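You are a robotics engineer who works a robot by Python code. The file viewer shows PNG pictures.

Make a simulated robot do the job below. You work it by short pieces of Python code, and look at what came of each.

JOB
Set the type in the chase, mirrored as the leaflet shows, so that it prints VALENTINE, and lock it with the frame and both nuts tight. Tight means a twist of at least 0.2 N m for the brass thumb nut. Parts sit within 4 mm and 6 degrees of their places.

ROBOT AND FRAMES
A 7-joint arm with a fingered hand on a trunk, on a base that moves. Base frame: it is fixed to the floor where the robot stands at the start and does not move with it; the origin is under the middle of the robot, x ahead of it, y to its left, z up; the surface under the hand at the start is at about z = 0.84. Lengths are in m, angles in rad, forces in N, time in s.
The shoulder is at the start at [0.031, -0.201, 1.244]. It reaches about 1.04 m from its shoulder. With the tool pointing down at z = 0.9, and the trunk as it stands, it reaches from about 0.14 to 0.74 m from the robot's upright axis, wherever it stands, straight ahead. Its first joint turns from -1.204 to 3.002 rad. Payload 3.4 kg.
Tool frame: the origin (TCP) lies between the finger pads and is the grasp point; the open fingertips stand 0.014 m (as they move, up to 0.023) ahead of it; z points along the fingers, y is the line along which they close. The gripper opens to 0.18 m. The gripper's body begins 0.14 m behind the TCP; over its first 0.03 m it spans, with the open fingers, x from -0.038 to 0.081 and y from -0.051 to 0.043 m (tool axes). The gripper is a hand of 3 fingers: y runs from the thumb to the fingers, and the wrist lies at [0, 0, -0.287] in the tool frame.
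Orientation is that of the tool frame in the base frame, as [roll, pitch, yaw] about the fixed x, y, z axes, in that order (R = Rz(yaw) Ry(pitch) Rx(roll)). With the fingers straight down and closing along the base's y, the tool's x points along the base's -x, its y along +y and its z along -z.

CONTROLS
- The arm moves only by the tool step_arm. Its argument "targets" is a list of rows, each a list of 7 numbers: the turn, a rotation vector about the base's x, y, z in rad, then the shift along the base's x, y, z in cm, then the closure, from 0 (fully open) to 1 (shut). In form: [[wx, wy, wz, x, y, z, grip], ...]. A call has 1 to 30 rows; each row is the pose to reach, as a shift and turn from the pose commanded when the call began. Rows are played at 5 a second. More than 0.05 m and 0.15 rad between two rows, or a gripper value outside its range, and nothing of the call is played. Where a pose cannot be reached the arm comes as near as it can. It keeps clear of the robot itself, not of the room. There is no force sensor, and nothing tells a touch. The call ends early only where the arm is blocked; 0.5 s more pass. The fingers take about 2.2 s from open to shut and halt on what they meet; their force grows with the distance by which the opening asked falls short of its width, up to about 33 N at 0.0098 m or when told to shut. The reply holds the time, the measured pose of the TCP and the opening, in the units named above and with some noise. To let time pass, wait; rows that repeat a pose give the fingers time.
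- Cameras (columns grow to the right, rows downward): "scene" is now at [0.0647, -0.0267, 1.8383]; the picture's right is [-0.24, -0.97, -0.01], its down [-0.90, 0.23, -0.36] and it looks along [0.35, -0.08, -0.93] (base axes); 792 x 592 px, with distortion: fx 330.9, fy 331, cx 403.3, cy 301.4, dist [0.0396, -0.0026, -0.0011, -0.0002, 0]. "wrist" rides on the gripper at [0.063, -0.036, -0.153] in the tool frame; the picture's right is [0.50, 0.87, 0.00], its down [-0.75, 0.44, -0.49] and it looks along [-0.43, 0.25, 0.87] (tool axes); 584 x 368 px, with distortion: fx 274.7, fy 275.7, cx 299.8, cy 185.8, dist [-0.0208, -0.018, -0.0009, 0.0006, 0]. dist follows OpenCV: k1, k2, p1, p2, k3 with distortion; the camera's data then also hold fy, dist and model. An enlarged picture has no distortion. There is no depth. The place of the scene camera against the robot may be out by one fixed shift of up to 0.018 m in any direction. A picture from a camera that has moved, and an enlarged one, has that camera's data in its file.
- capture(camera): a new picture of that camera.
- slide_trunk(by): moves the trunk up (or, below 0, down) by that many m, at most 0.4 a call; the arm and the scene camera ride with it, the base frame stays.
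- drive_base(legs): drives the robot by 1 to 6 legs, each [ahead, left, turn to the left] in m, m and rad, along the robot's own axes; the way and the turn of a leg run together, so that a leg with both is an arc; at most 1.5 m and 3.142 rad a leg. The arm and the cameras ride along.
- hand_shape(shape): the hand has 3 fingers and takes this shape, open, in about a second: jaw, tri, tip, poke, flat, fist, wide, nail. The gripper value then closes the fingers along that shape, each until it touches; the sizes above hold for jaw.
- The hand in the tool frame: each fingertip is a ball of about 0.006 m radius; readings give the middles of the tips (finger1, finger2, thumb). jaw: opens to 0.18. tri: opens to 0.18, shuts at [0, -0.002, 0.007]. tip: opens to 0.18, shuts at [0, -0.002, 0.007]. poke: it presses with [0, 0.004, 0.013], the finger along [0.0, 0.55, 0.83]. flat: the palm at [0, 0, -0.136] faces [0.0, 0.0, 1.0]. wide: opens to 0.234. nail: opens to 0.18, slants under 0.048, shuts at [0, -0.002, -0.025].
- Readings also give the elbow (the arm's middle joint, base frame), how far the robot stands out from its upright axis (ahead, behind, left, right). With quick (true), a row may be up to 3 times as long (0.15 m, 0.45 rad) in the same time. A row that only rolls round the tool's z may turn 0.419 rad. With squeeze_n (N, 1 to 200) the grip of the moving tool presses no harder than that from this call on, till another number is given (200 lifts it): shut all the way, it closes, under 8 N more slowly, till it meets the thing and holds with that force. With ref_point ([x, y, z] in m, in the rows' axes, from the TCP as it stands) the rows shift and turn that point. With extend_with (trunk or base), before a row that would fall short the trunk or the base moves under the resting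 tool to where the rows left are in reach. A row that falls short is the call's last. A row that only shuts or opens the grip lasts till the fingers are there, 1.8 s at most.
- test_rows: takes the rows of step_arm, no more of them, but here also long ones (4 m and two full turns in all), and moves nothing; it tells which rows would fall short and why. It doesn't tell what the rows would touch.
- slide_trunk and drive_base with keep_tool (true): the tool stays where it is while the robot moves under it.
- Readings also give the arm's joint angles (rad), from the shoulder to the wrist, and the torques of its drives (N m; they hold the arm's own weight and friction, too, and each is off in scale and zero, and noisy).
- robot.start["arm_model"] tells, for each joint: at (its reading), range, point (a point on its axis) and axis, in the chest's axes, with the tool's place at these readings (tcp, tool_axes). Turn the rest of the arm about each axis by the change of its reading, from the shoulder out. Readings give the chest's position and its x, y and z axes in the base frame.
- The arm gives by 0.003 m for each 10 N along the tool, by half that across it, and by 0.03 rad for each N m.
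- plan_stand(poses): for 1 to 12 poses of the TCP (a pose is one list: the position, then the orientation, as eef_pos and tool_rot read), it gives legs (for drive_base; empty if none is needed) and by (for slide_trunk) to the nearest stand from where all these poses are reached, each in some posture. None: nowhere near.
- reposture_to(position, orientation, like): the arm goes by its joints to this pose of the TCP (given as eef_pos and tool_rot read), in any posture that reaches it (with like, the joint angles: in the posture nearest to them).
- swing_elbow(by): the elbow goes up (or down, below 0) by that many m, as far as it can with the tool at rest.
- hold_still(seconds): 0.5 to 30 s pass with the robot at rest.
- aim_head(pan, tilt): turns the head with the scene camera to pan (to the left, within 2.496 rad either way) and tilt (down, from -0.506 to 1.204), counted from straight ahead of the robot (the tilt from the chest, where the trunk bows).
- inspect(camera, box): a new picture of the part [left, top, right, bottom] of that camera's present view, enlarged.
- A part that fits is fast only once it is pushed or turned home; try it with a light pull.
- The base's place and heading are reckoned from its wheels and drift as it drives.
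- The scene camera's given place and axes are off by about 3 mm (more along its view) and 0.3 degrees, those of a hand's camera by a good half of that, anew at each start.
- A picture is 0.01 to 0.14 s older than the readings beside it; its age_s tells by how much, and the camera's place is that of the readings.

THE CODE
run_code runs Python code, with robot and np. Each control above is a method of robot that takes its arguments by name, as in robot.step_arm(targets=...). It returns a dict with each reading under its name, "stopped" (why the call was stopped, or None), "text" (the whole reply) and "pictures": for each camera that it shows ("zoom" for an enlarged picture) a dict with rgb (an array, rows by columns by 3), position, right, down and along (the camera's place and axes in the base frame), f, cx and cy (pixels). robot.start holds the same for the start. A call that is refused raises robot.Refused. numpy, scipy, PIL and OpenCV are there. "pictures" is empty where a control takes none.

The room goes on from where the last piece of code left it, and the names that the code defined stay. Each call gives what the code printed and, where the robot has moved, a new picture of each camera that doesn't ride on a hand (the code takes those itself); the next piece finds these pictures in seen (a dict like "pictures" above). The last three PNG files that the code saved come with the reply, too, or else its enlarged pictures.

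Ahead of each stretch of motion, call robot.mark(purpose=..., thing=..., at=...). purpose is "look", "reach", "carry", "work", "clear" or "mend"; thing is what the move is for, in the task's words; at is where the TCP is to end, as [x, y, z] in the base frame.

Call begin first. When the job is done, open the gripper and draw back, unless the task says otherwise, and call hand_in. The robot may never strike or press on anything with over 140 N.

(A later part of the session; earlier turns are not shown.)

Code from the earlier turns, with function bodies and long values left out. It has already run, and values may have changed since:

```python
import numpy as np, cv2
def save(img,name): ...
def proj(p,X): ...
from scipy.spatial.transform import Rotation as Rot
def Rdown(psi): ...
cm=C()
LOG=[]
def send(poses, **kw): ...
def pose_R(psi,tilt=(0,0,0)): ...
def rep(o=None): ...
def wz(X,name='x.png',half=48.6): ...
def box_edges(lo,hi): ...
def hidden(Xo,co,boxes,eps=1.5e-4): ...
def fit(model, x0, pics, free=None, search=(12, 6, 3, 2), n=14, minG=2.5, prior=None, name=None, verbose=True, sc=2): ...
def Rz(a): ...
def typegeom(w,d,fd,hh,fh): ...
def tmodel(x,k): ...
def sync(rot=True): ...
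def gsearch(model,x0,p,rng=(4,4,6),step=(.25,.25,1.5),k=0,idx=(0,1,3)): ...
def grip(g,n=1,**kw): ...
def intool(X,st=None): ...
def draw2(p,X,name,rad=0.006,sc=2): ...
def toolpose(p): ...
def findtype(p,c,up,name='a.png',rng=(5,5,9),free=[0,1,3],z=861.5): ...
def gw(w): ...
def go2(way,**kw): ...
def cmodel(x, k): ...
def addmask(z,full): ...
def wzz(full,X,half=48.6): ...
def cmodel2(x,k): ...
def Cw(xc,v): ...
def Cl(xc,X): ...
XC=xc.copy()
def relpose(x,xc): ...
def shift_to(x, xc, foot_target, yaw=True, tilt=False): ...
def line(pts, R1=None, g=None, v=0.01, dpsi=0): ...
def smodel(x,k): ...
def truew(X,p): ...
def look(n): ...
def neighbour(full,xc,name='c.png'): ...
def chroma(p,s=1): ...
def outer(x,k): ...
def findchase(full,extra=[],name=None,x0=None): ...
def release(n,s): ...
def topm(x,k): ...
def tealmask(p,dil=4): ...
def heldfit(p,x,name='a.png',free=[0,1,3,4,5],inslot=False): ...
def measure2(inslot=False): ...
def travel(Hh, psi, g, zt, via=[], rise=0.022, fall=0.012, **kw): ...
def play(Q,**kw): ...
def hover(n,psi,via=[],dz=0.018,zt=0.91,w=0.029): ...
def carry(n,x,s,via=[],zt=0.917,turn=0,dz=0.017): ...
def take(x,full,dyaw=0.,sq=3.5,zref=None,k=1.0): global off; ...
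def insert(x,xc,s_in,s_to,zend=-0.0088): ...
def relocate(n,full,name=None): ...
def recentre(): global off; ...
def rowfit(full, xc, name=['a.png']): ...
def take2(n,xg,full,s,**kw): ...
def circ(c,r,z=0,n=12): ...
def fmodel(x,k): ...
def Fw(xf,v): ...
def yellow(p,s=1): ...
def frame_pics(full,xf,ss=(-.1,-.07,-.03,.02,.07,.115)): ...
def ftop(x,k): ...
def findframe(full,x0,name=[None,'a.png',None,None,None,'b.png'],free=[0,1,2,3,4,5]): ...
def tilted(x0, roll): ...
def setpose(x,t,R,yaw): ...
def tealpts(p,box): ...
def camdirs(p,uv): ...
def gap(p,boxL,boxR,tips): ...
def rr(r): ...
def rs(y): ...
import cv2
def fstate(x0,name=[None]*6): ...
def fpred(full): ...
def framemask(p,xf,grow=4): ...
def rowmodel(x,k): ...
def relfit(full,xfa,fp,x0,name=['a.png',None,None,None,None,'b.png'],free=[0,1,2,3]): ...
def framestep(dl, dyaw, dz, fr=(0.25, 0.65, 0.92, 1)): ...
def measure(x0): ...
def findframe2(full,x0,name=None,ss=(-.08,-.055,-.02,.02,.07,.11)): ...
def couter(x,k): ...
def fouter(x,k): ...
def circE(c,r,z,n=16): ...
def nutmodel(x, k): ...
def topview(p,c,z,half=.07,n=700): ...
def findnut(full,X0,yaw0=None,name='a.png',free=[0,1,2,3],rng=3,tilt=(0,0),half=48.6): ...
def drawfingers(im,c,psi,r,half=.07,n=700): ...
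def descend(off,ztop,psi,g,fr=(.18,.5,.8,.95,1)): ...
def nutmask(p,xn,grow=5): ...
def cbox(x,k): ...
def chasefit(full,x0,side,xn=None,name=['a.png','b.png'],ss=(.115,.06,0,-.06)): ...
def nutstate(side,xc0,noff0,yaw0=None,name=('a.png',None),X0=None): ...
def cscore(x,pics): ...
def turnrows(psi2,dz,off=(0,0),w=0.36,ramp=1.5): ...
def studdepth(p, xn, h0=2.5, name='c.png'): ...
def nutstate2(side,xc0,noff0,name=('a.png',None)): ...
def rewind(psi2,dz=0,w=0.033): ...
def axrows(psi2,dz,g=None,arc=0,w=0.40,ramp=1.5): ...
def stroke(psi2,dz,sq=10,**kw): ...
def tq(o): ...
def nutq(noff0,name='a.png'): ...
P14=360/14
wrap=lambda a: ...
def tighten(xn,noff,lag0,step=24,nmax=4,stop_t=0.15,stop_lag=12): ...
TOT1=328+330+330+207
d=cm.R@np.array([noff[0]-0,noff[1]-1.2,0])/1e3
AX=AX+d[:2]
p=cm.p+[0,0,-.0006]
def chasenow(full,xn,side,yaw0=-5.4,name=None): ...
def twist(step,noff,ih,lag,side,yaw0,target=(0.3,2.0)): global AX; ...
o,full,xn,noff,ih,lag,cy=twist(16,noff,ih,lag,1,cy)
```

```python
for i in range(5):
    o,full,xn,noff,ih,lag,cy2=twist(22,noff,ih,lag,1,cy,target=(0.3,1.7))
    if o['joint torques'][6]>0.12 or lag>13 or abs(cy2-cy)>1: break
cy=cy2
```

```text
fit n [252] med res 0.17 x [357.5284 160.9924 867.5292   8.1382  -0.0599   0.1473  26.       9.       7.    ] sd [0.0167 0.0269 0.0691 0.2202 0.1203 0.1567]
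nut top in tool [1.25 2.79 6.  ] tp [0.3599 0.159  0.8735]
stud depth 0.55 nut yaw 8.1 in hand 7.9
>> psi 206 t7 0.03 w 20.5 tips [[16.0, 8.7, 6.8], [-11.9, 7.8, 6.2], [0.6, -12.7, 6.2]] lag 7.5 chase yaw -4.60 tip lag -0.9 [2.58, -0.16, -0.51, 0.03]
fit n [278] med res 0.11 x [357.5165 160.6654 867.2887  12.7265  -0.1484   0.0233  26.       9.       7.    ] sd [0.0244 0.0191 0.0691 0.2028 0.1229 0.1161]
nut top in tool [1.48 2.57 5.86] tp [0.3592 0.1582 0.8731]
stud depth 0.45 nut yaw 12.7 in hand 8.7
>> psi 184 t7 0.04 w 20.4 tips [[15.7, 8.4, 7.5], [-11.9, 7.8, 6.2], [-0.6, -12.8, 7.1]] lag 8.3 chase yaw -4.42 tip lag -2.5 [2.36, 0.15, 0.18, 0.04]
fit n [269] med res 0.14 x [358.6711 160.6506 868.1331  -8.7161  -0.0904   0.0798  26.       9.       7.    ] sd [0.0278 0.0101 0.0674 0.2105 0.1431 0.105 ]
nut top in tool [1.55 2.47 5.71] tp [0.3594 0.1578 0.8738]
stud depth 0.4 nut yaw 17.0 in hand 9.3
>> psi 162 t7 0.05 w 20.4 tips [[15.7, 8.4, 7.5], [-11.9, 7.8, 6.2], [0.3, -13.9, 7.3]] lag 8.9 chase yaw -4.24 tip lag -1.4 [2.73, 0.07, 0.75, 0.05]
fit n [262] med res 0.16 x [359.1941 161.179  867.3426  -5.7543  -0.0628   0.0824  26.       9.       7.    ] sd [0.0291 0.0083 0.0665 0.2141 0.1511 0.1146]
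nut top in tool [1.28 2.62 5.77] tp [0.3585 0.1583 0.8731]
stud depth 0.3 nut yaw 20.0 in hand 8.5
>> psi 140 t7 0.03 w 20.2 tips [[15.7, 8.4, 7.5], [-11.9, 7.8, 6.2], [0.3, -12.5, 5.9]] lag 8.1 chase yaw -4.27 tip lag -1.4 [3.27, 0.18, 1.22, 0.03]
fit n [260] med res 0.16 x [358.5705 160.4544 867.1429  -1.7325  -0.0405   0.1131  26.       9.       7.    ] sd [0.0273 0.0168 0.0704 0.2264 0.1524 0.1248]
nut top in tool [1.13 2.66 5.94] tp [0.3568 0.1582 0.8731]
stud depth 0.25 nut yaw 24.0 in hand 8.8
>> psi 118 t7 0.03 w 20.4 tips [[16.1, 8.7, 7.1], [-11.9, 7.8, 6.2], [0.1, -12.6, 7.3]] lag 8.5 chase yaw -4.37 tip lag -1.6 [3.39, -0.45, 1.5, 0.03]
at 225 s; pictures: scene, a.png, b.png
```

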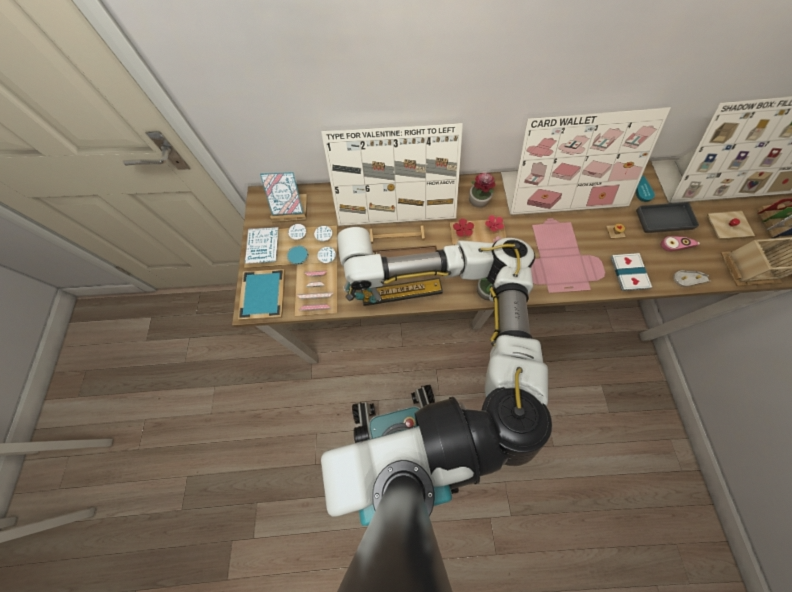

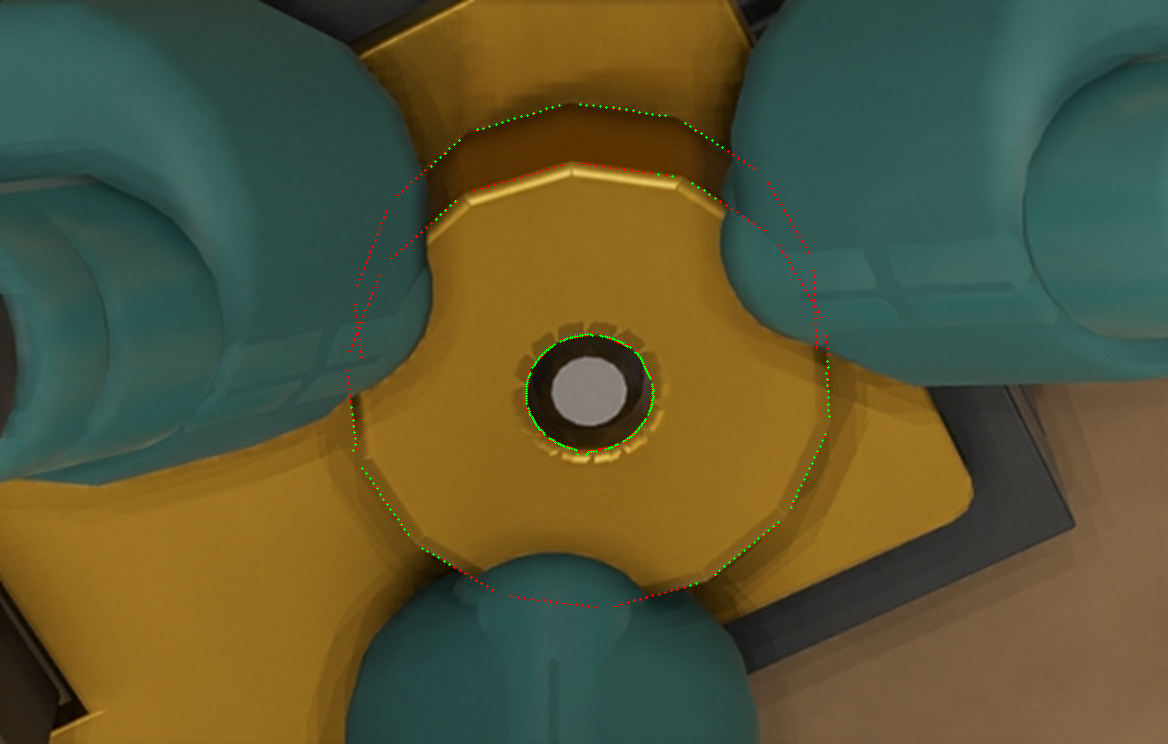

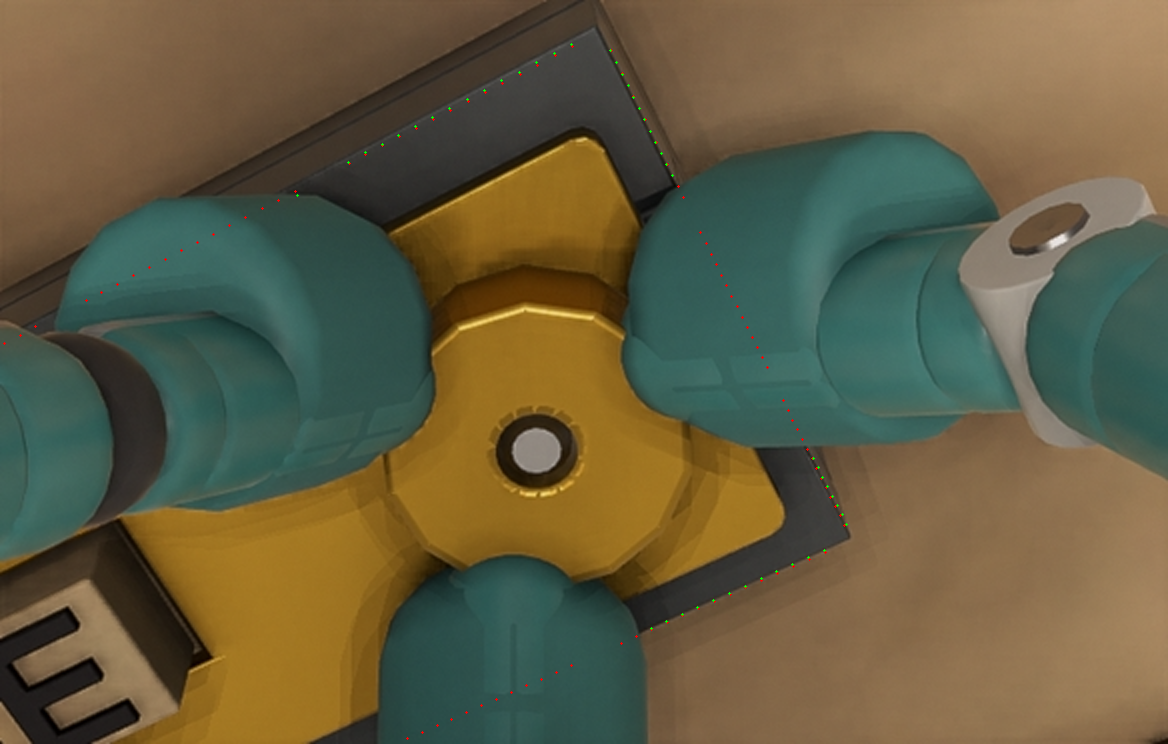

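```python
AM=robot.start['arm_model'];print(AM.keys() if isinstance(AM,dict) else type(AM))
print(AM)
```

```text
dict_keys(['at', 'range', 'point', 'axis', 'slides', 'tcp', 'tool_axes'])
{'at': [1.1212, 1.73556, -0.8484, 2.14536, 1.76348, -1.73398, -1.11876], 'range': [[-1.15192, 2.96706], [-0.40143, 2.56563], [-2.56563, 2.56563], [0.03491, 2.51327], [-2.86234, 2.86234], [-2.00713, 2.00713], [-3.00197, 3.00197]], 'point': [[0.0183, -0.1183, 0.0013], [0.0183, -0.1932, 0.0018], [0.0012, -0.307, 0.0107], [-0.0081, -0.5765, 0.0403], [0.1047, -0.5559, 0.0688], [0.3464, -0.5108, 0.1164], [0.3485, -0.5115, 0.0614]], 'axis': [[-0.0002, -1.0, 0.0062], [-0.4334, -0.0055, -0.9012], [-0.148, -0.986, 0.0772], [-0.2626, 0.1145, 0.9581], [0.8808, 0.4338, 0.1896], [0.4369, -0.8991, 0.0274], [0.0368, -0.0126, -0.9992]], 'slides': [False, False, False, False, False, False, False], 'tcp': [0.357, -0.5144, -0.1706], 'tool_axes': [[-0.9993, -0.0009, -0.0368], [-0.0004, 0.9999, -0.0126], [0.0368, -0.0126, -0.9992]]}
at 225 s; pictures: none, as the robot has not moved
```

```python
def fk(o):
    q=np.array(o['joint angles'])-AM['at'];R=np.eye(3);t=np.zeros(3);Ps=[];As=[]
    for i in range(7):
        p=R@np.array(AM['point'][i])+t;a=R@np.array(AM['axis'][i]);Ps.append(p);As.append(a)
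        Ri=Rot.from_rotvec(a/np.linalg.norm(a)*q[i]).as_matrix();t=Ri@(t-p)+p;R=Ri@R
    tcp=R@np.array(AM['tcp'])+t;C=np.array(o['chest axes']).T;c=np.array(o['chest position'])
    return np.array(Ps)@C.T+c,np.array(As)@C.T,C@tcp+c
def sideforce(o):
    Ps,As,tcp=fk(o);J=np.cross(As,tcp-Ps)   # force the hand exerts
    return np.linalg.solve(J[4:6,:2],np.array(o['joint torques'])[4:6]-[-0.76,0.04])
for o_ in LOG[-42:]:
    psi=np.degrees(o_['tool_rot'][2])%360;F=sideforce(o_)
    print(o_['time_s'],round(psi),round(o_['width']*1e3),'F world',F.round(1),'F tool',(Rdown(psi).T@np.r_[F,0])[:2].round(1),'t7',o_['joint torques'][6],'t1',o_['joint torques'][0])
```

```text
141.1 261 49 F world [-0.3  0.2] F tool [-0.2  0.4] t7 -0.02 t1 25.91
142.2 261 50 F world [-0.4 -0.2] F tool [0.3 0.3] t7 -0.06 t1 27.73
147.5 264 50 F world [0.6 0.2] F tool [-0.2 -0.5] t7 -0.07 t1 18.72
148.5 265 50 F world [0.3 0.2] F tool [-0.2 -0.3] t7 -0.03 t1 18.95
149.7 265 50 F world [0.4 0. ] F tool [-0.  -0.4] t7 -0.06 t1 18.7
150.9 265 51 F world [-2.3 -0.5] F tool [0.7 2.2] t7 -0.07 t1 17.09
152.6 265 70 F world [-0.5 -0.1] F tool [0.2 0.5] t7 -0.02 t1 18.81
155.1 303 33 F world [-0.   0.2] F tool [-0.2 -0.1] t7 0.0 t1 24.35
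156.4 295 30 F world [-0.2  1.4] F tool [-1.4 -0.4] t7 -0.06 t1 21.03
157.3 295 30 F world [-2.3  1.8] F tool [-2.6  1.4] t7 -0.08 t1 18.21
158.4 295 22 F world [-2.4 -0. ] F tool [-1.   2.1] t7 -0.03 t1 20.12
161.2 332 23 F world [ 0.1 -0. ] F tool [ 0.1 -0. ] t7 -0.08 t1 21.06
162.5 332 23 F world [0.1 0.2] F tool [ 0.  -0.2] t7 -0.08 t1 20.77
163.6 332 23 F world [ 0.8 -0.3] F tool [ 0.8 -0.1] t7 0.03 t1 21.65
166.1 170 22 F world [ 0.1 -0.9] F tool [-0.2 -0.9] t7 0.02 t1 20.43
168.4 4 22 F world [-2.8 -2.5] F tool [-2.9  2.4] t7 0.01 t1 19.24
173.1 334 35 F world [-0.1  0.2] F tool [-0.2 -0.2] t7 -0.09 t1 20.71
177.9 4 23 F world [0.7 0.2] F tool [ 0.7 -0.2] t7 -0.02 t1 20.82
182.7 334 34 F world [-0.   0.2] F tool [-0.1 -0.2] t7 -0.07 t1 20.76
183.3 334 34 F world [-0.   0.2] F tool [-0.1 -0.2] t7 -0.09 t1 20.72
186.9 130 22 F world [-0.4  2.2] F tool [2.  1.1] t7 0.03 t1 20.24
189.0 3 20 F world [-2.1 -3.8] F tool [-2.4  3.7] t7 -0.01 t1 19.72
190.2 4 37 F world [-0.8 -0.2] F tool [-0.8  0.2] t7 -0.07 t1 20.74
193.0 214 36 F world [-0.1  0. ] F tool [0.1 0. ] t7 -0.08 t1 21.14
195.2 214 22 F world [0.7 0.8] F tool [-1.   0.3] t7 -0.02 t1 23.0
196.5 190 22 F world [ 2.  -0.8] F tool [-1.8 -1.1] t7 0.04 t1 22.56
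197.9 166 22 F world [ 2.5 -0.2] F tool [-2.4  0.4] t7 0.04 t1 22.49
199.2 142 22 F world [ 1.5 -1. ] F tool [-1.8  0.1] t7 0.01 t1 22.25
200.5 118 22 F world [-0.1 -0.2] F tool [-0.1 -0.2] t7 0.03 t1 22.27
201.8 94 22 F world [-1.8  1.1] F tool [ 1.3 -1.8] t7 0.03 t1 20.82
203.3 65 22 F world [-1.8  2. ] F tool [ 1.  -2.5] t7 0.0 t1 20.8
204.8 36 22 F world [-0.5  2.4] F tool [ 1.1 -2.3] t7 0.01 t1 21.48
206.5 7 22 F world [0.3 3.1] F tool [ 0.6 -3.1] t7 0.0 t1 21.98
211.7 274 36 F world [-0.  -0.2] F tool [0.2 0. ] t7 0.02 t1 20.5
213.3 274 21 F world [-2.3 -0.8] F tool [0.6 2.3] t7 -0.06 t1 20.6
214.9 244 21 F world [-2.8 -1.7] F tool [2.7 1.8] t7 0.05 t1 19.51
216.4 228 21 F world [-3.9 -1.4] F tool [3.6 2. ] t7 0.05 t1 19.26
218.0 206 20 F world [-2.2 -1.8] F tool [ 2.8 -0.7] t7 0.03 t1 20.61
219.7 184 20 F world [-3.1  0.6] F tool [3.1 0.8] t7 0.04 t1 19.19
221.3 162 20 F world [-2.7  2.6] F tool [3.4 1.6] t7 0.05 t1 19.18
223.0 140 20 F world [-3.   4.3] F tool [5.  1.3] t7 0.03 t1 19.1
224.6 118 20 F world [-0.7  5.1] F tool [4.9 1.8] t7 0.03 t1 20.35
at 225 s; pictures: none, as the robot has not moved
```

```python
def twist(step,o,noff,ih,lag,side,yaw0,k=3.0,w=0.13,dz=0):
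    global AX
    AX=AX-sideforce(o)/k/1e3
    o=play(axrows(cm.psi-step,dz,w=w,ramp=1))
    full,xn,noff=nutq(noff,'a.png')
    lag+=(xn[3]-cm.psi-ih+4)%P14-4;ih=xn[3]-cm.psi
    cy=chasenow(full,xn,side,yaw0,'b.png')
    T=np.array(o['fingertips'])*1e3;az=np.degrees(np.arctan2(T[:,1]-T[:,1].mean(),T[:,0]-T[:,0].mean()))-[30,150,-90]
    print('>>',tq(o),'lag %.1f'%lag,'chase yaw %.2f'%cy,'tip lag %.1f'%az.mean(),'F',sideforce(o).round(1))
    return o,full,xn,noff,ih,lag,cy
for i in range(4):
    o,full,xn,noff,ih,lag,cy2=twist(22,o,noff,ih,lag,1,cy)
    if o['joint torques'][6]>0.12 or lag>13 or abs(cy2-cy)>1: break
cy=cy2
```

```text
fit n [268] med res 0.17 x [358.7885 160.4209 867.2948   6.0669  -0.1275   0.1455  26.       9.       7.    ] sd [0.02   0.0235 0.067  0.2248 0.1315 0.1376]
nut top in tool [1.66 2.94 6.06] tp [0.356  0.1585 0.8734]
stud depth 0.2 nut yaw 6.1 in hand 12.9
>> psi 96 t7 0.11 w 21.0 tips [[17.1, 7.4, 7.0], [-11.1, 9.2, 6.2], [-0.3, -12.9, 5.8]] lag 12.5 chase yaw -4.15 tip lag -6.1 F [1.5 2.7]
fit n [263] med res 0.16 x [359.1149 159.6193 866.587    6.8435  -0.0576   0.1469  26.       9.       7.    ] sd [0.0125 0.0291 0.0713 0.2373 0.1013 0.173 ]
nut top in tool [1.62 2.77 6.1 ] tp [0.356  0.1588 0.8727]
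stud depth 0.15 nut yaw 6.8 in hand 10.0
>> psi 74 t7 0.05 w 20.5 tips [[15.7, 9.1, 6.8], [-11.9, 8.4, 6.5], [-0.3, -12.9, 5.8]] lag 9.6 chase yaw -4.20 tip lag -2.0 F [ 2.4 -0. ]
fit n [271] med res 0.14 x [358.475  159.4239 868.1033  11.4032  -0.0515   0.2185  26.       9.       7.    ] sd [0.009  0.0287 0.0676 0.2231 0.0981 0.1724]
nut top in tool [1.6  2.81 6.09] tp [0.3553 0.1599 0.8742]
stud depth 0.05 nut yaw 11.4 in hand 10.8
>> psi 52 t7 0.08 w 20.6 tips [[15.7, 9.1, 6.8], [-11.9, 8.4, 6.5], [-0.3, -12.9, 5.8]] lag 10.4 chase yaw -4.34 tip lag -2.0 F [ 3.1 -0.5]
fit n [290] med res 0.19 x [356.9136 157.8399 867.4255  -4.8181   0.0362   0.0813  26.       9.       7.    ] sd [0.0161 0.0299 0.0758 0.2184 0.1002 0.1454]
nut top in tool [2.52 2.75 6.18] tp [0.3533 0.159  0.8736]
stud depth 0.05 nut yaw 20.9 in hand 16.6
>> psi 30 t7 0.12 w 20.6 tips [[18.1, 7.3, 7.2], [-11.6, 9.7, 6.9], [-0.3, -12.9, 5.8]] lag 16.2 chase yaw -4.25 tip lag -6.8 F [ 0.5 -2.2]
at 230 s; pictures: scene, a.png, b.png
```

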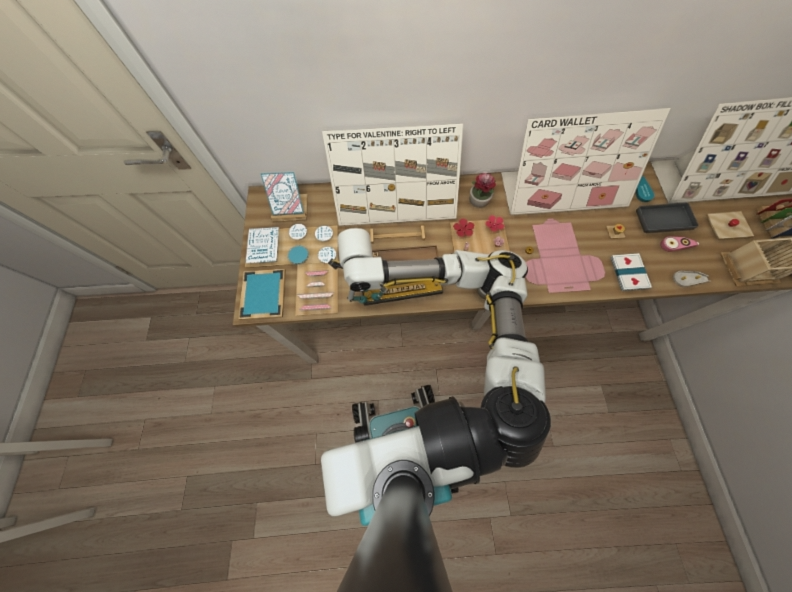

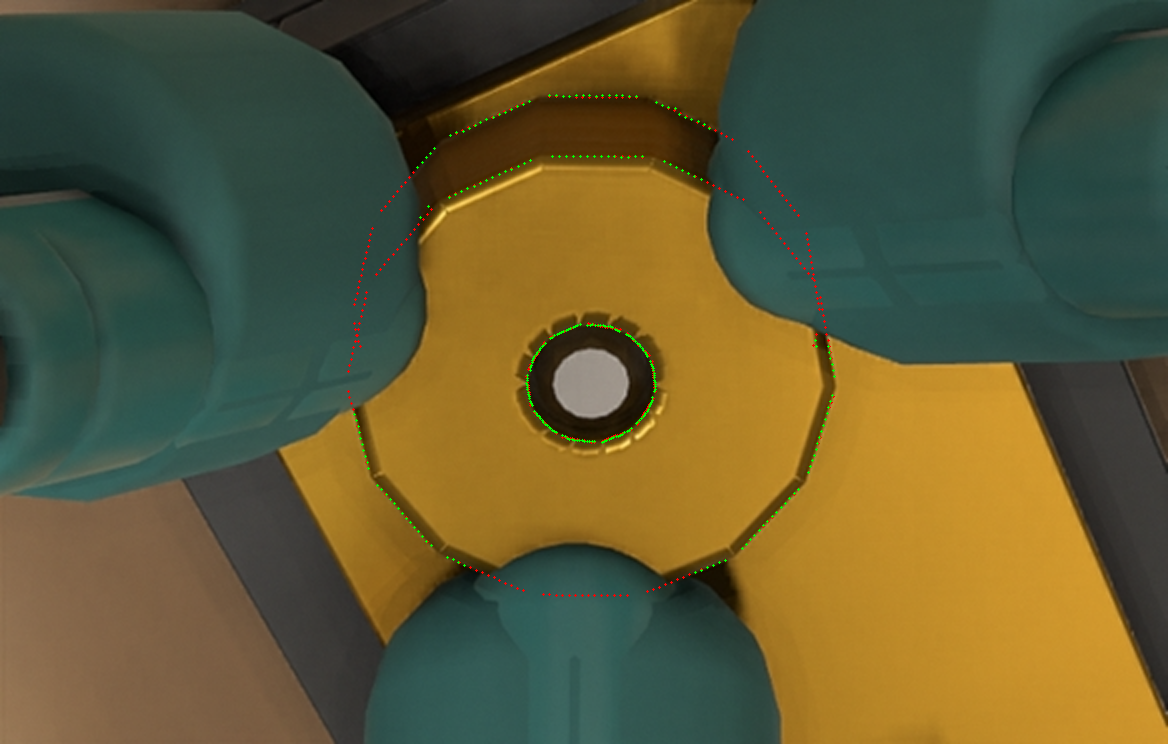

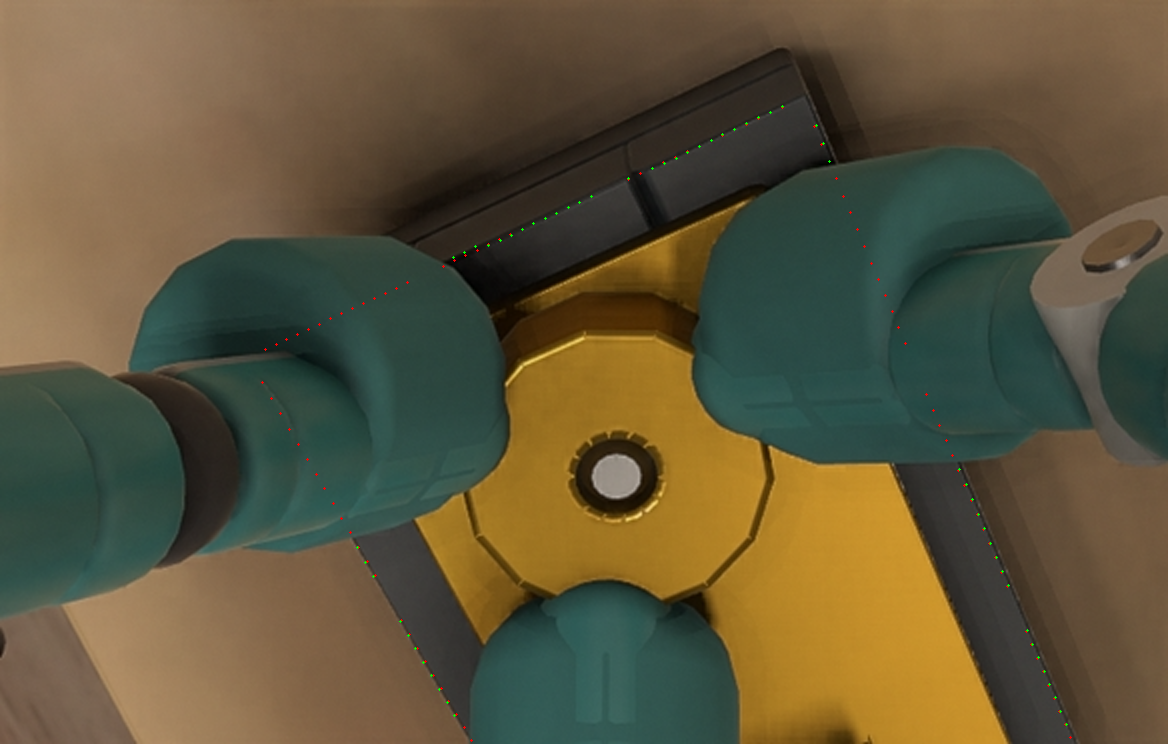

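```python
o,full,xn,noff,ih,lag,cy=twist(20,o,noff,ih,lag,1,cy,k=5,w=0.10)
print(o['joint angles'],o['joint torques'])
```

```text
fit n [275] med res 0.13 x [356.6623 157.4848 867.2639  -0.8031  -0.0103   0.3031  26.       9.       7.    ] sd [0.0219 0.0212 0.0689 0.2058 0.1209 0.1323]
nut top in tool [2.27 2.67 6.21] tp [0.354  0.1597 0.8735]
stud depth 0.0 nut yaw 24.9 in hand 14.9
>> psi 10 t7 0.16 w 20.7 tips [[17.8, 8.2, 7.2], [-10.6, 7.8, 6.1], [-0.3, -12.9, 5.8]] lag 14.5 chase yaw -4.46 tip lag -4.5 F [-0.6 -2.9]
[1.14, 0.457, -1.292, 2.044, 1.215, -1.808, 2.883] [19.54, 1.41, 9.17, 2.55, -0.71, -0.8, 0.16]
at 232 s; pictures: scene, a.png, b.png
```

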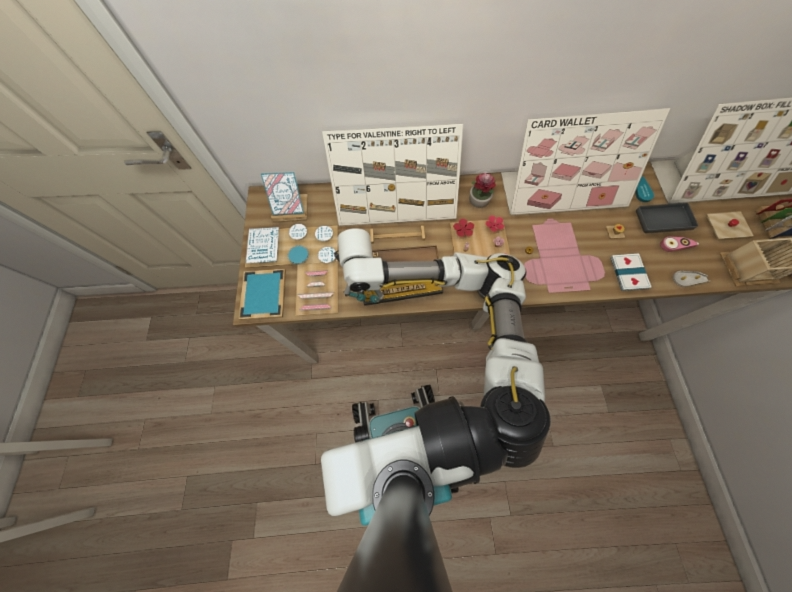

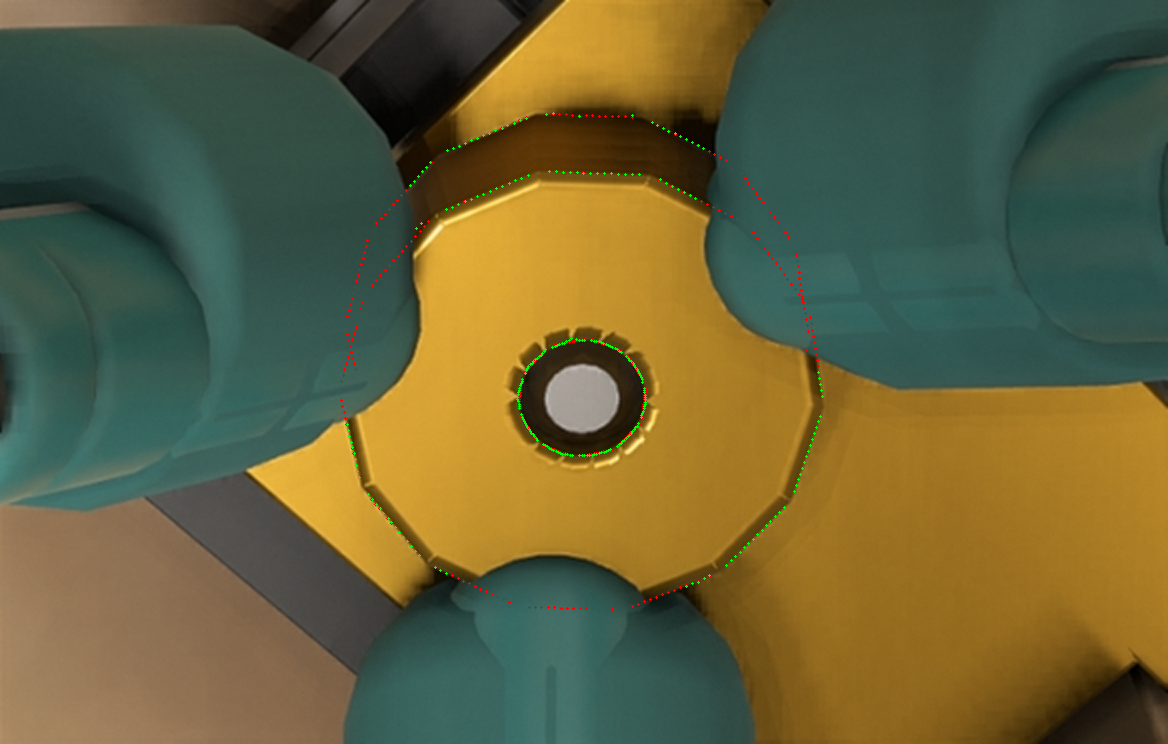

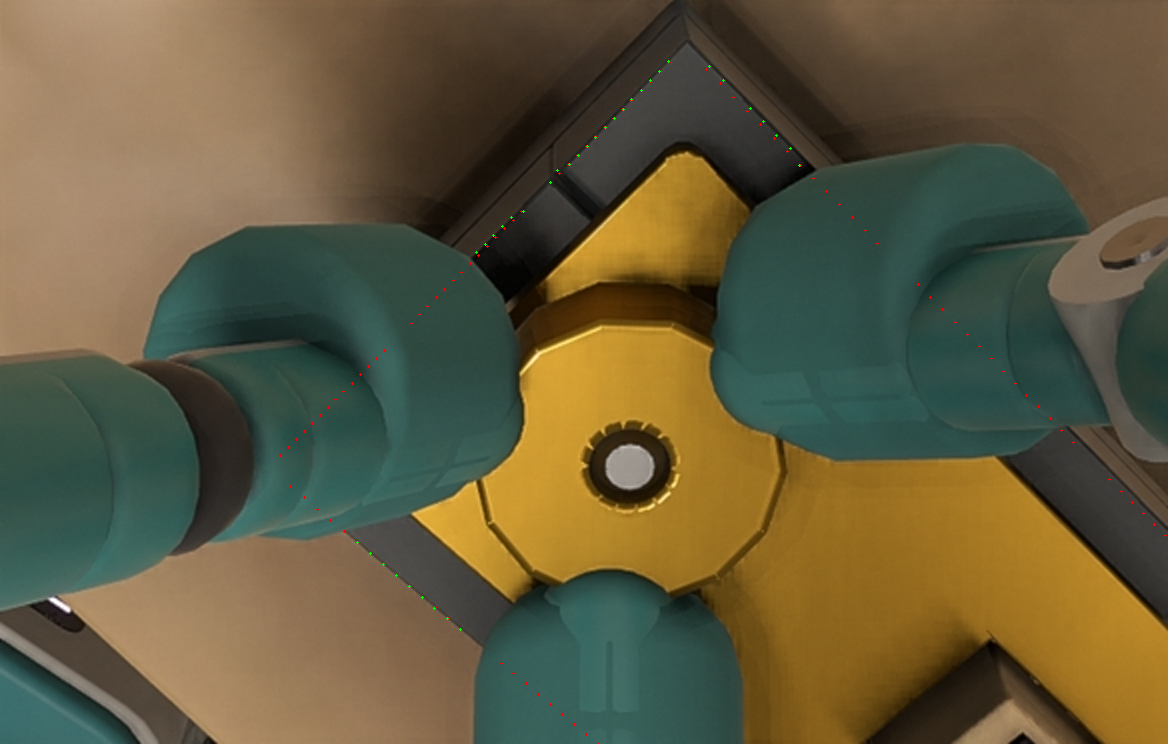

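```python
TOT1+=264-14.5
S=cm.p[:2]+(cm.R@np.r_[noff[:2]-[0,0.8],0])[:2]/1e3   # command that would centre the nut at this angle
ECC=np.array([0.7,0.5,0])/1e3
AX=S+(cm.R@ECC)[:2]
o=rewind(214,0.0,w=0.036)
full,xn,noff=nutq([0,0.8,6.5])
print(tq(o),cm.p,sideforce(o))
```

```text
fit n [380] med res 0.16 x [356.1551 161.5787 866.4315  -0.6571   0.0679  -0.1452  26.       9.       7.    ] sd [0.0141 0.0282 0.0699 0.1789 0.0949 0.0965]
nut top in tool [-1.25  2.11  7.04] tp [0.3563 0.1591 0.8735]
stud depth 0.05 nut yaw 25.1 in hand 16.8
psi 214 t7 -0.07 w 37.3 tips [[21.1, 12.3, 6.7], [-21.2, 12.0, 6.8], [-0.7, -23.9, 7.2]] [0.3577 0.1597 0.8762] [-0.0971  0.178 ]
at 236 s; pictures: scene, a.png
```

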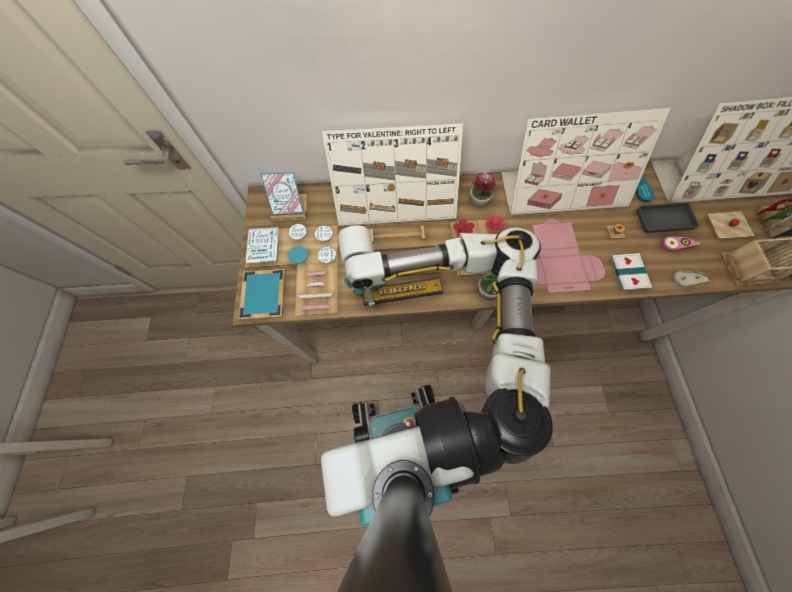

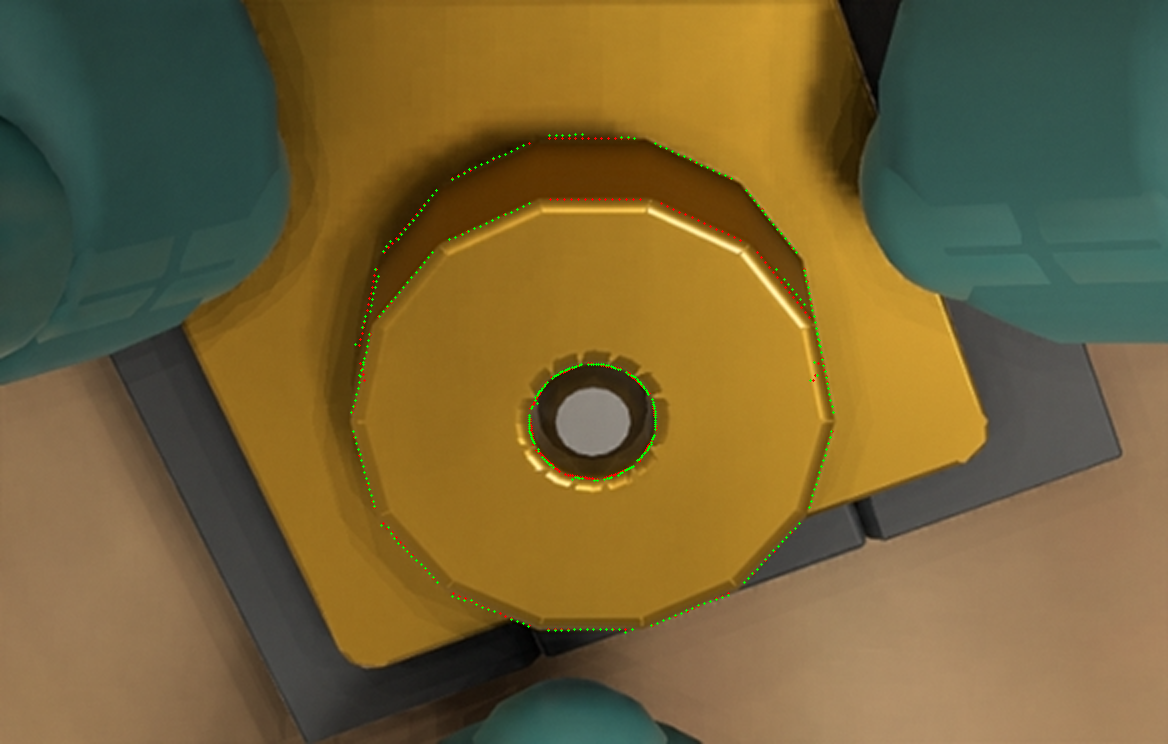

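```python
d=cm.R@np.array([noff[0]-0,noff[1]-0.8,0])/1e3;AX=AX+d[:2];p=cm.p+d+[0,0,-.0007]
o=send([(p,cm.R,gw(0.032)),(p,cm.R,1.0),(p,cm.R,1.0)],squeeze_n=20)
full,xn,noff=nutq([0,1,6]);print(tq(o),sideforce(o),o['joint torques'])
ih=xn[3]-cm.psi;lag=0
for i in range(3):
    o,full,xn,noff,ih,lag,cy2=twist(20,o,noff,ih,lag,1,cy,k=5,w=0.12)
    print(o['joint torques'])
    if o['joint torques'][6]>0.3 or lag>22 or abs(cy2-cy)>1: break
cy=cy2
```

```text
fit n [259] med res 0.19 x [356.6792 161.6824 866.9669  -0.6789  -0.1665   0.0228  26.       9.       7.    ] sd [0.0151 0.0314 0.078  0.2286 0.1199 0.1591]
nut top in tool [-0.65  1.54  5.8 ] tp [0.357  0.16   0.8728]
stud depth 0.05 nut yaw 25.0 in hand 16.7
psi 214 t7 -0.10 w 22.6 tips [[13.5, 8.8, 6.5], [-13.3, 7.8, 7.3], [-0.7, -14.6, 6.1]] [0.0539 1.2175] [20.62, 0.15, 10.58, 1.6, -0.76, 0.39, -0.1]
fit n [277] med res 0.14 x [356.2229 161.803  867.9566  -2.7389   0.0259   0.0337  26.       9.       7.    ] sd [0.0203 0.0223 0.0673 0.207  0.123  0.1324]
nut top in tool [0.75 0.8  5.74] tp [0.3572 0.1612 0.8737]
stud depth 0.05 nut yaw 23.0 in hand 9.0
>> psi 194 t7 0.16 w 22.6 tips [[16.2, 5.7, 7.7], [-9.4, 11.0, 5.5], [-0.7, -14.6, 6.1]] lag 17.9 chase yaw -4.38 tip lag -10.9 F [-2.9 -0.7]
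[19.59, 0.29, 9.41, 2.6, 0.05, -0.19, 0.16]
fit n [269] med res 0.12 x [357.4971 162.4752 867.1822  -5.2081  -0.0701  -0.0429  26.       9.       7.    ] sd [0.0264 0.0136 0.0666 0.204  0.1326 0.0975]
nut top in tool [-0.18 -0.37  5.64] tp [0.3573 0.1628 0.8728]
stud depth 0.0 nut yaw 20.5 in hand 0.8
>> psi 174 t7 0.16 w 23.4 tips [[12.4, 8.8, 6.5], [-11.9, 8.5, 6.4], [-0.2, -16.4, 5.8]] lag 35.5 chase yaw -4.15 tip lag -0.2 F [-1.5 -2.8]
[19.74, 2.12, 9.28, 1.88, -0.38, -0.78, 0.16]
at 240 s; pictures: scene, a.png, b.png
```

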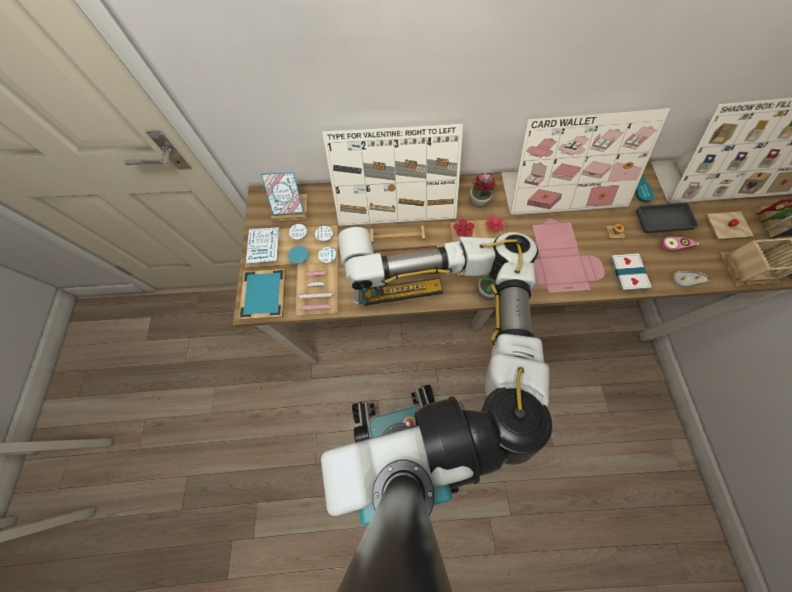

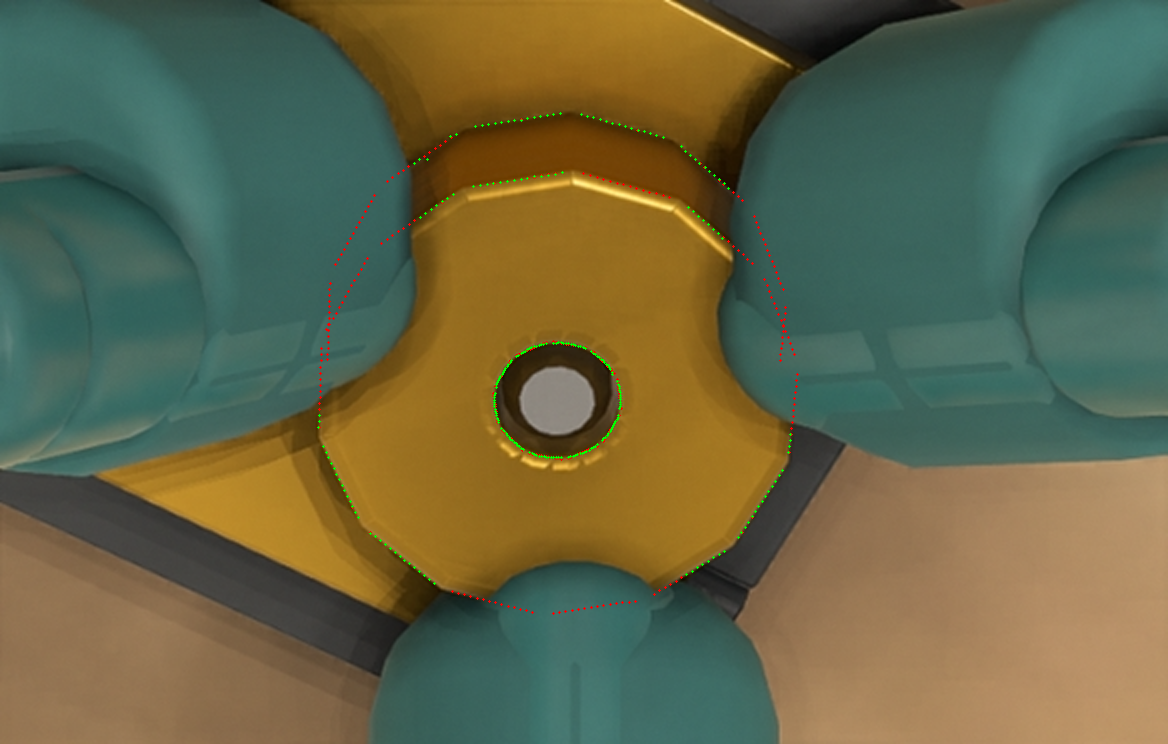

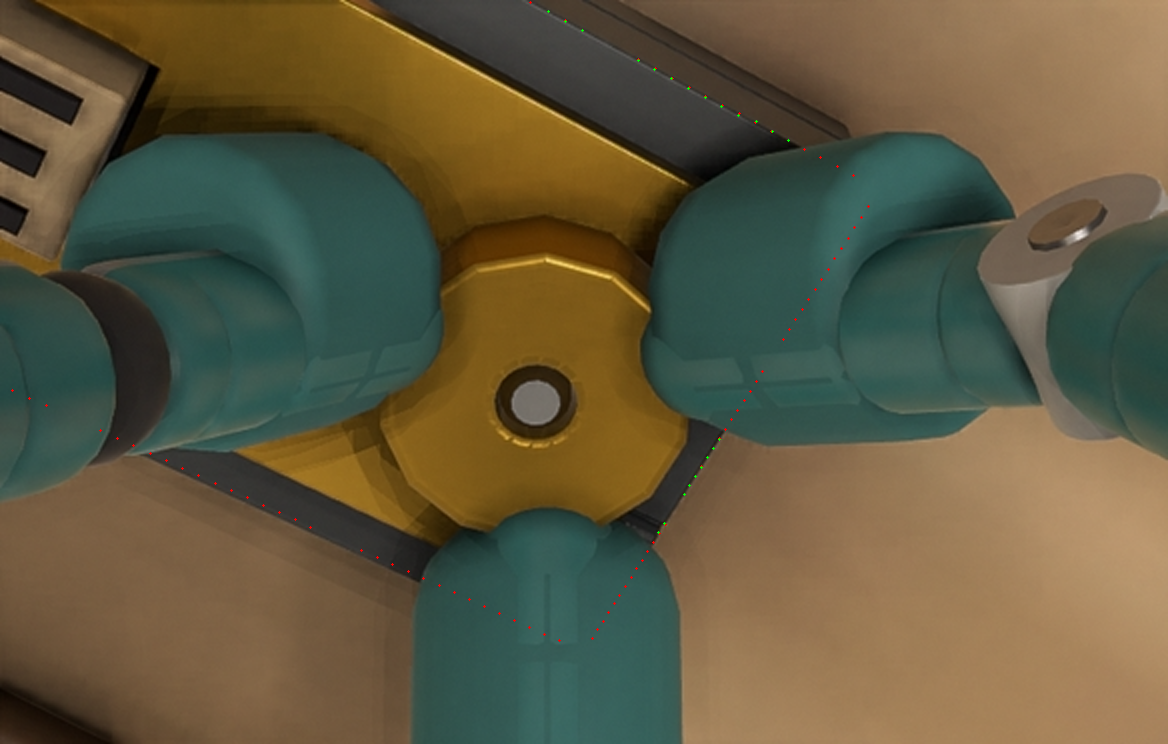

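```python
def ringpic(full,xn,name):
    p=wzz(full,xn[:3]/1e3,22)
    n=600;g=np.linspace(6.5,-6.5,n)/1e3;X,Y=np.meshgrid(xn[0]/1e3+g,xn[1]/1e3+g,indexing='ij')
    uv=proj(p,np.c_[X.ravel(),Y.ravel(),np.full(X.size,xn[2]/1e3)]).reshape(n,n,2).astype(np.float32)
    im=cv2.remap(p['rgb'],uv[...,0],uv[...,1],cv2.INTER_CUBIC).astype(float).sum(2)
    m=np.median(im[:60]);im=np.clip(128+(im-m)*4,0,255).astype(np.uint8)
    save(im,name);return p
p=ringpic(full,xn,'a.png')
im=p['rgb'].astype(float).sum(2);im=np.clip(128+(im-np.median(im))*4,0,255).astype(np.uint8)
save(cv2.resize(im,None,fx=2,fy=2,interpolation=cv2.INTER_CUBIC),'b.png')
```

```text
at 240 s; pictures: a.png, b.png
```

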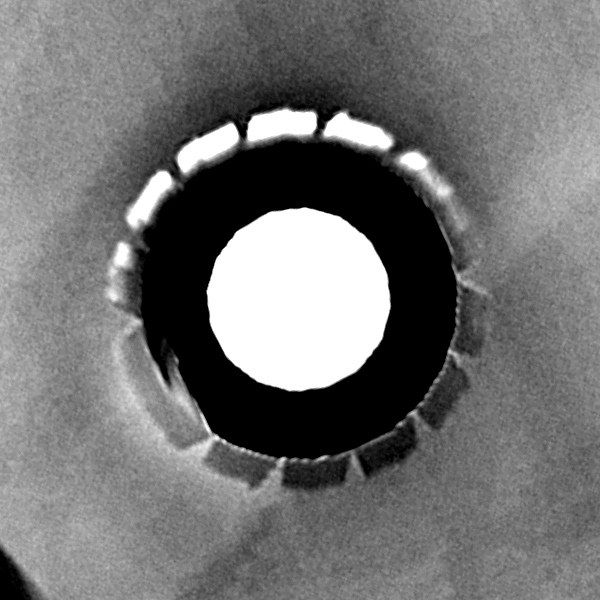

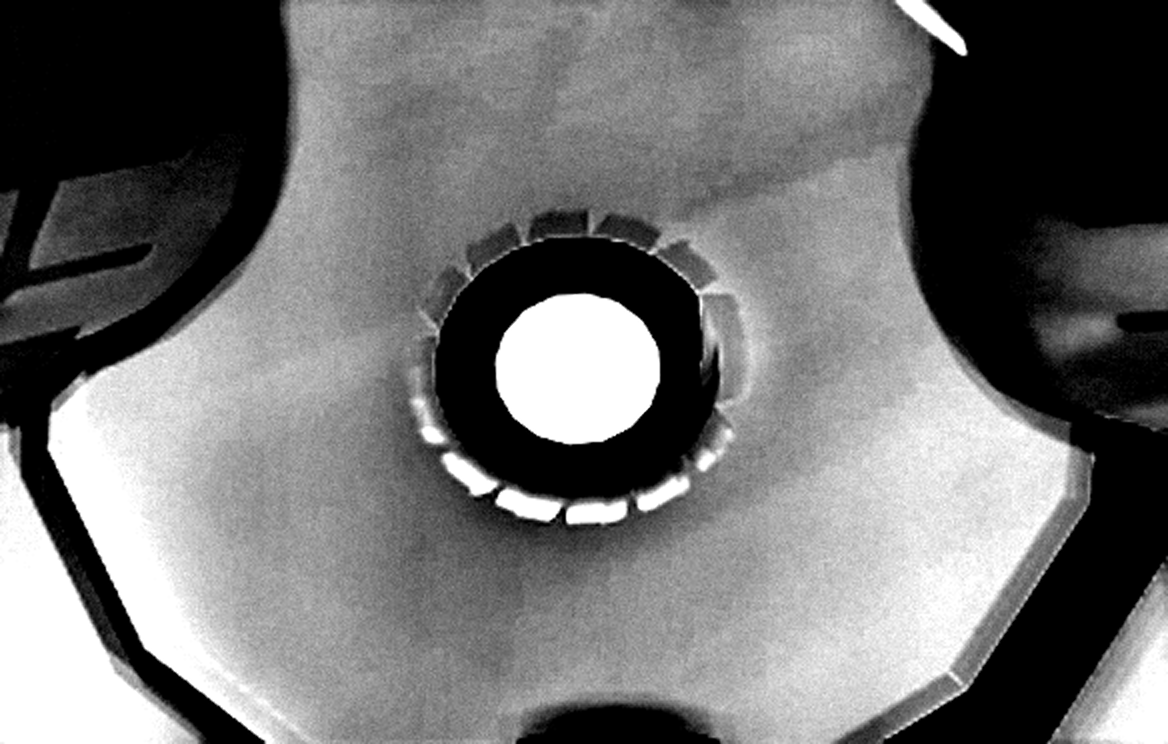

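```python
lag-=P14
def twist(step,o,noff,ih,lag,side,yaw0,k=5.0,w=0.12,dz=0,ring='c.png'):
    global AX
    AX=AX-sideforce(o)/k/1e3
    o=play(axrows(cm.psi-step,dz,w=w,ramp=1))
    full,xn,noff=nutq(noff,'a.png')
    lag+=(xn[3]-cm.psi-ih+9)%P14-9;ih=xn[3]-cm.psi
    cy=chasenow(full,xn,side,yaw0,None);ringpic(full,xn,ring)
    print('>>',tq(o),'lag %.1f'%lag,'chase yaw %.2f'%cy,'F',sideforce(o).round(1),'t1',o['joint torques'][0])
    return o,full,xn,noff,ih,lag,cy
for i in range(2):
    o,full,xn,noff,ih,lag,cy2=twist(20,o,noff,ih,lag,1,cy,ring=f'r{i}.png')
    if o['joint torques'][6]>0.3 or lag>22 or abs(cy2-cy)>1: break
cy=cy2
```

```text
fit n [45] med res 0.51 x [357.0529 164.8626 869.7528 -17.792  -12.6954   1.1612  26.       9.       7.    ] sd [0.1227 0.1002 0.2815 0.6647 1.1814 0.2838]
nut top in tool [0.52 3.55 3.61] tp [0.3559 0.1614 0.8733]
stud depth 2.7 nut yaw 7.9 in hand 8.2
Traceback (most recent call last):
  File "code138", line 8, in twist
    cy=chasenow(full,xn,side,yaw0,None);ringpic(full,xn,ring)
  File "code129", line 14, in chasenow
    y=fit(m,y,pics,free=[0,1,3],search=(5,3,2),minG=1.5,verbose=False,name=[name])
  File "code19", line 54, in fit
    so=least_squares(res,x[free],loss='soft_l1' if sr>4 else 'cauchy',f_scale=max(.5,sr/5),x_scale='jac');x[free]=so.x
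  File "code19", line 53, in res
    return np.concatenate(r)
           ~~~~~~~~~~~~~~^^^
ValueError: need at least one array to concatenate
at 243 s; pictures: scene, a.png
```

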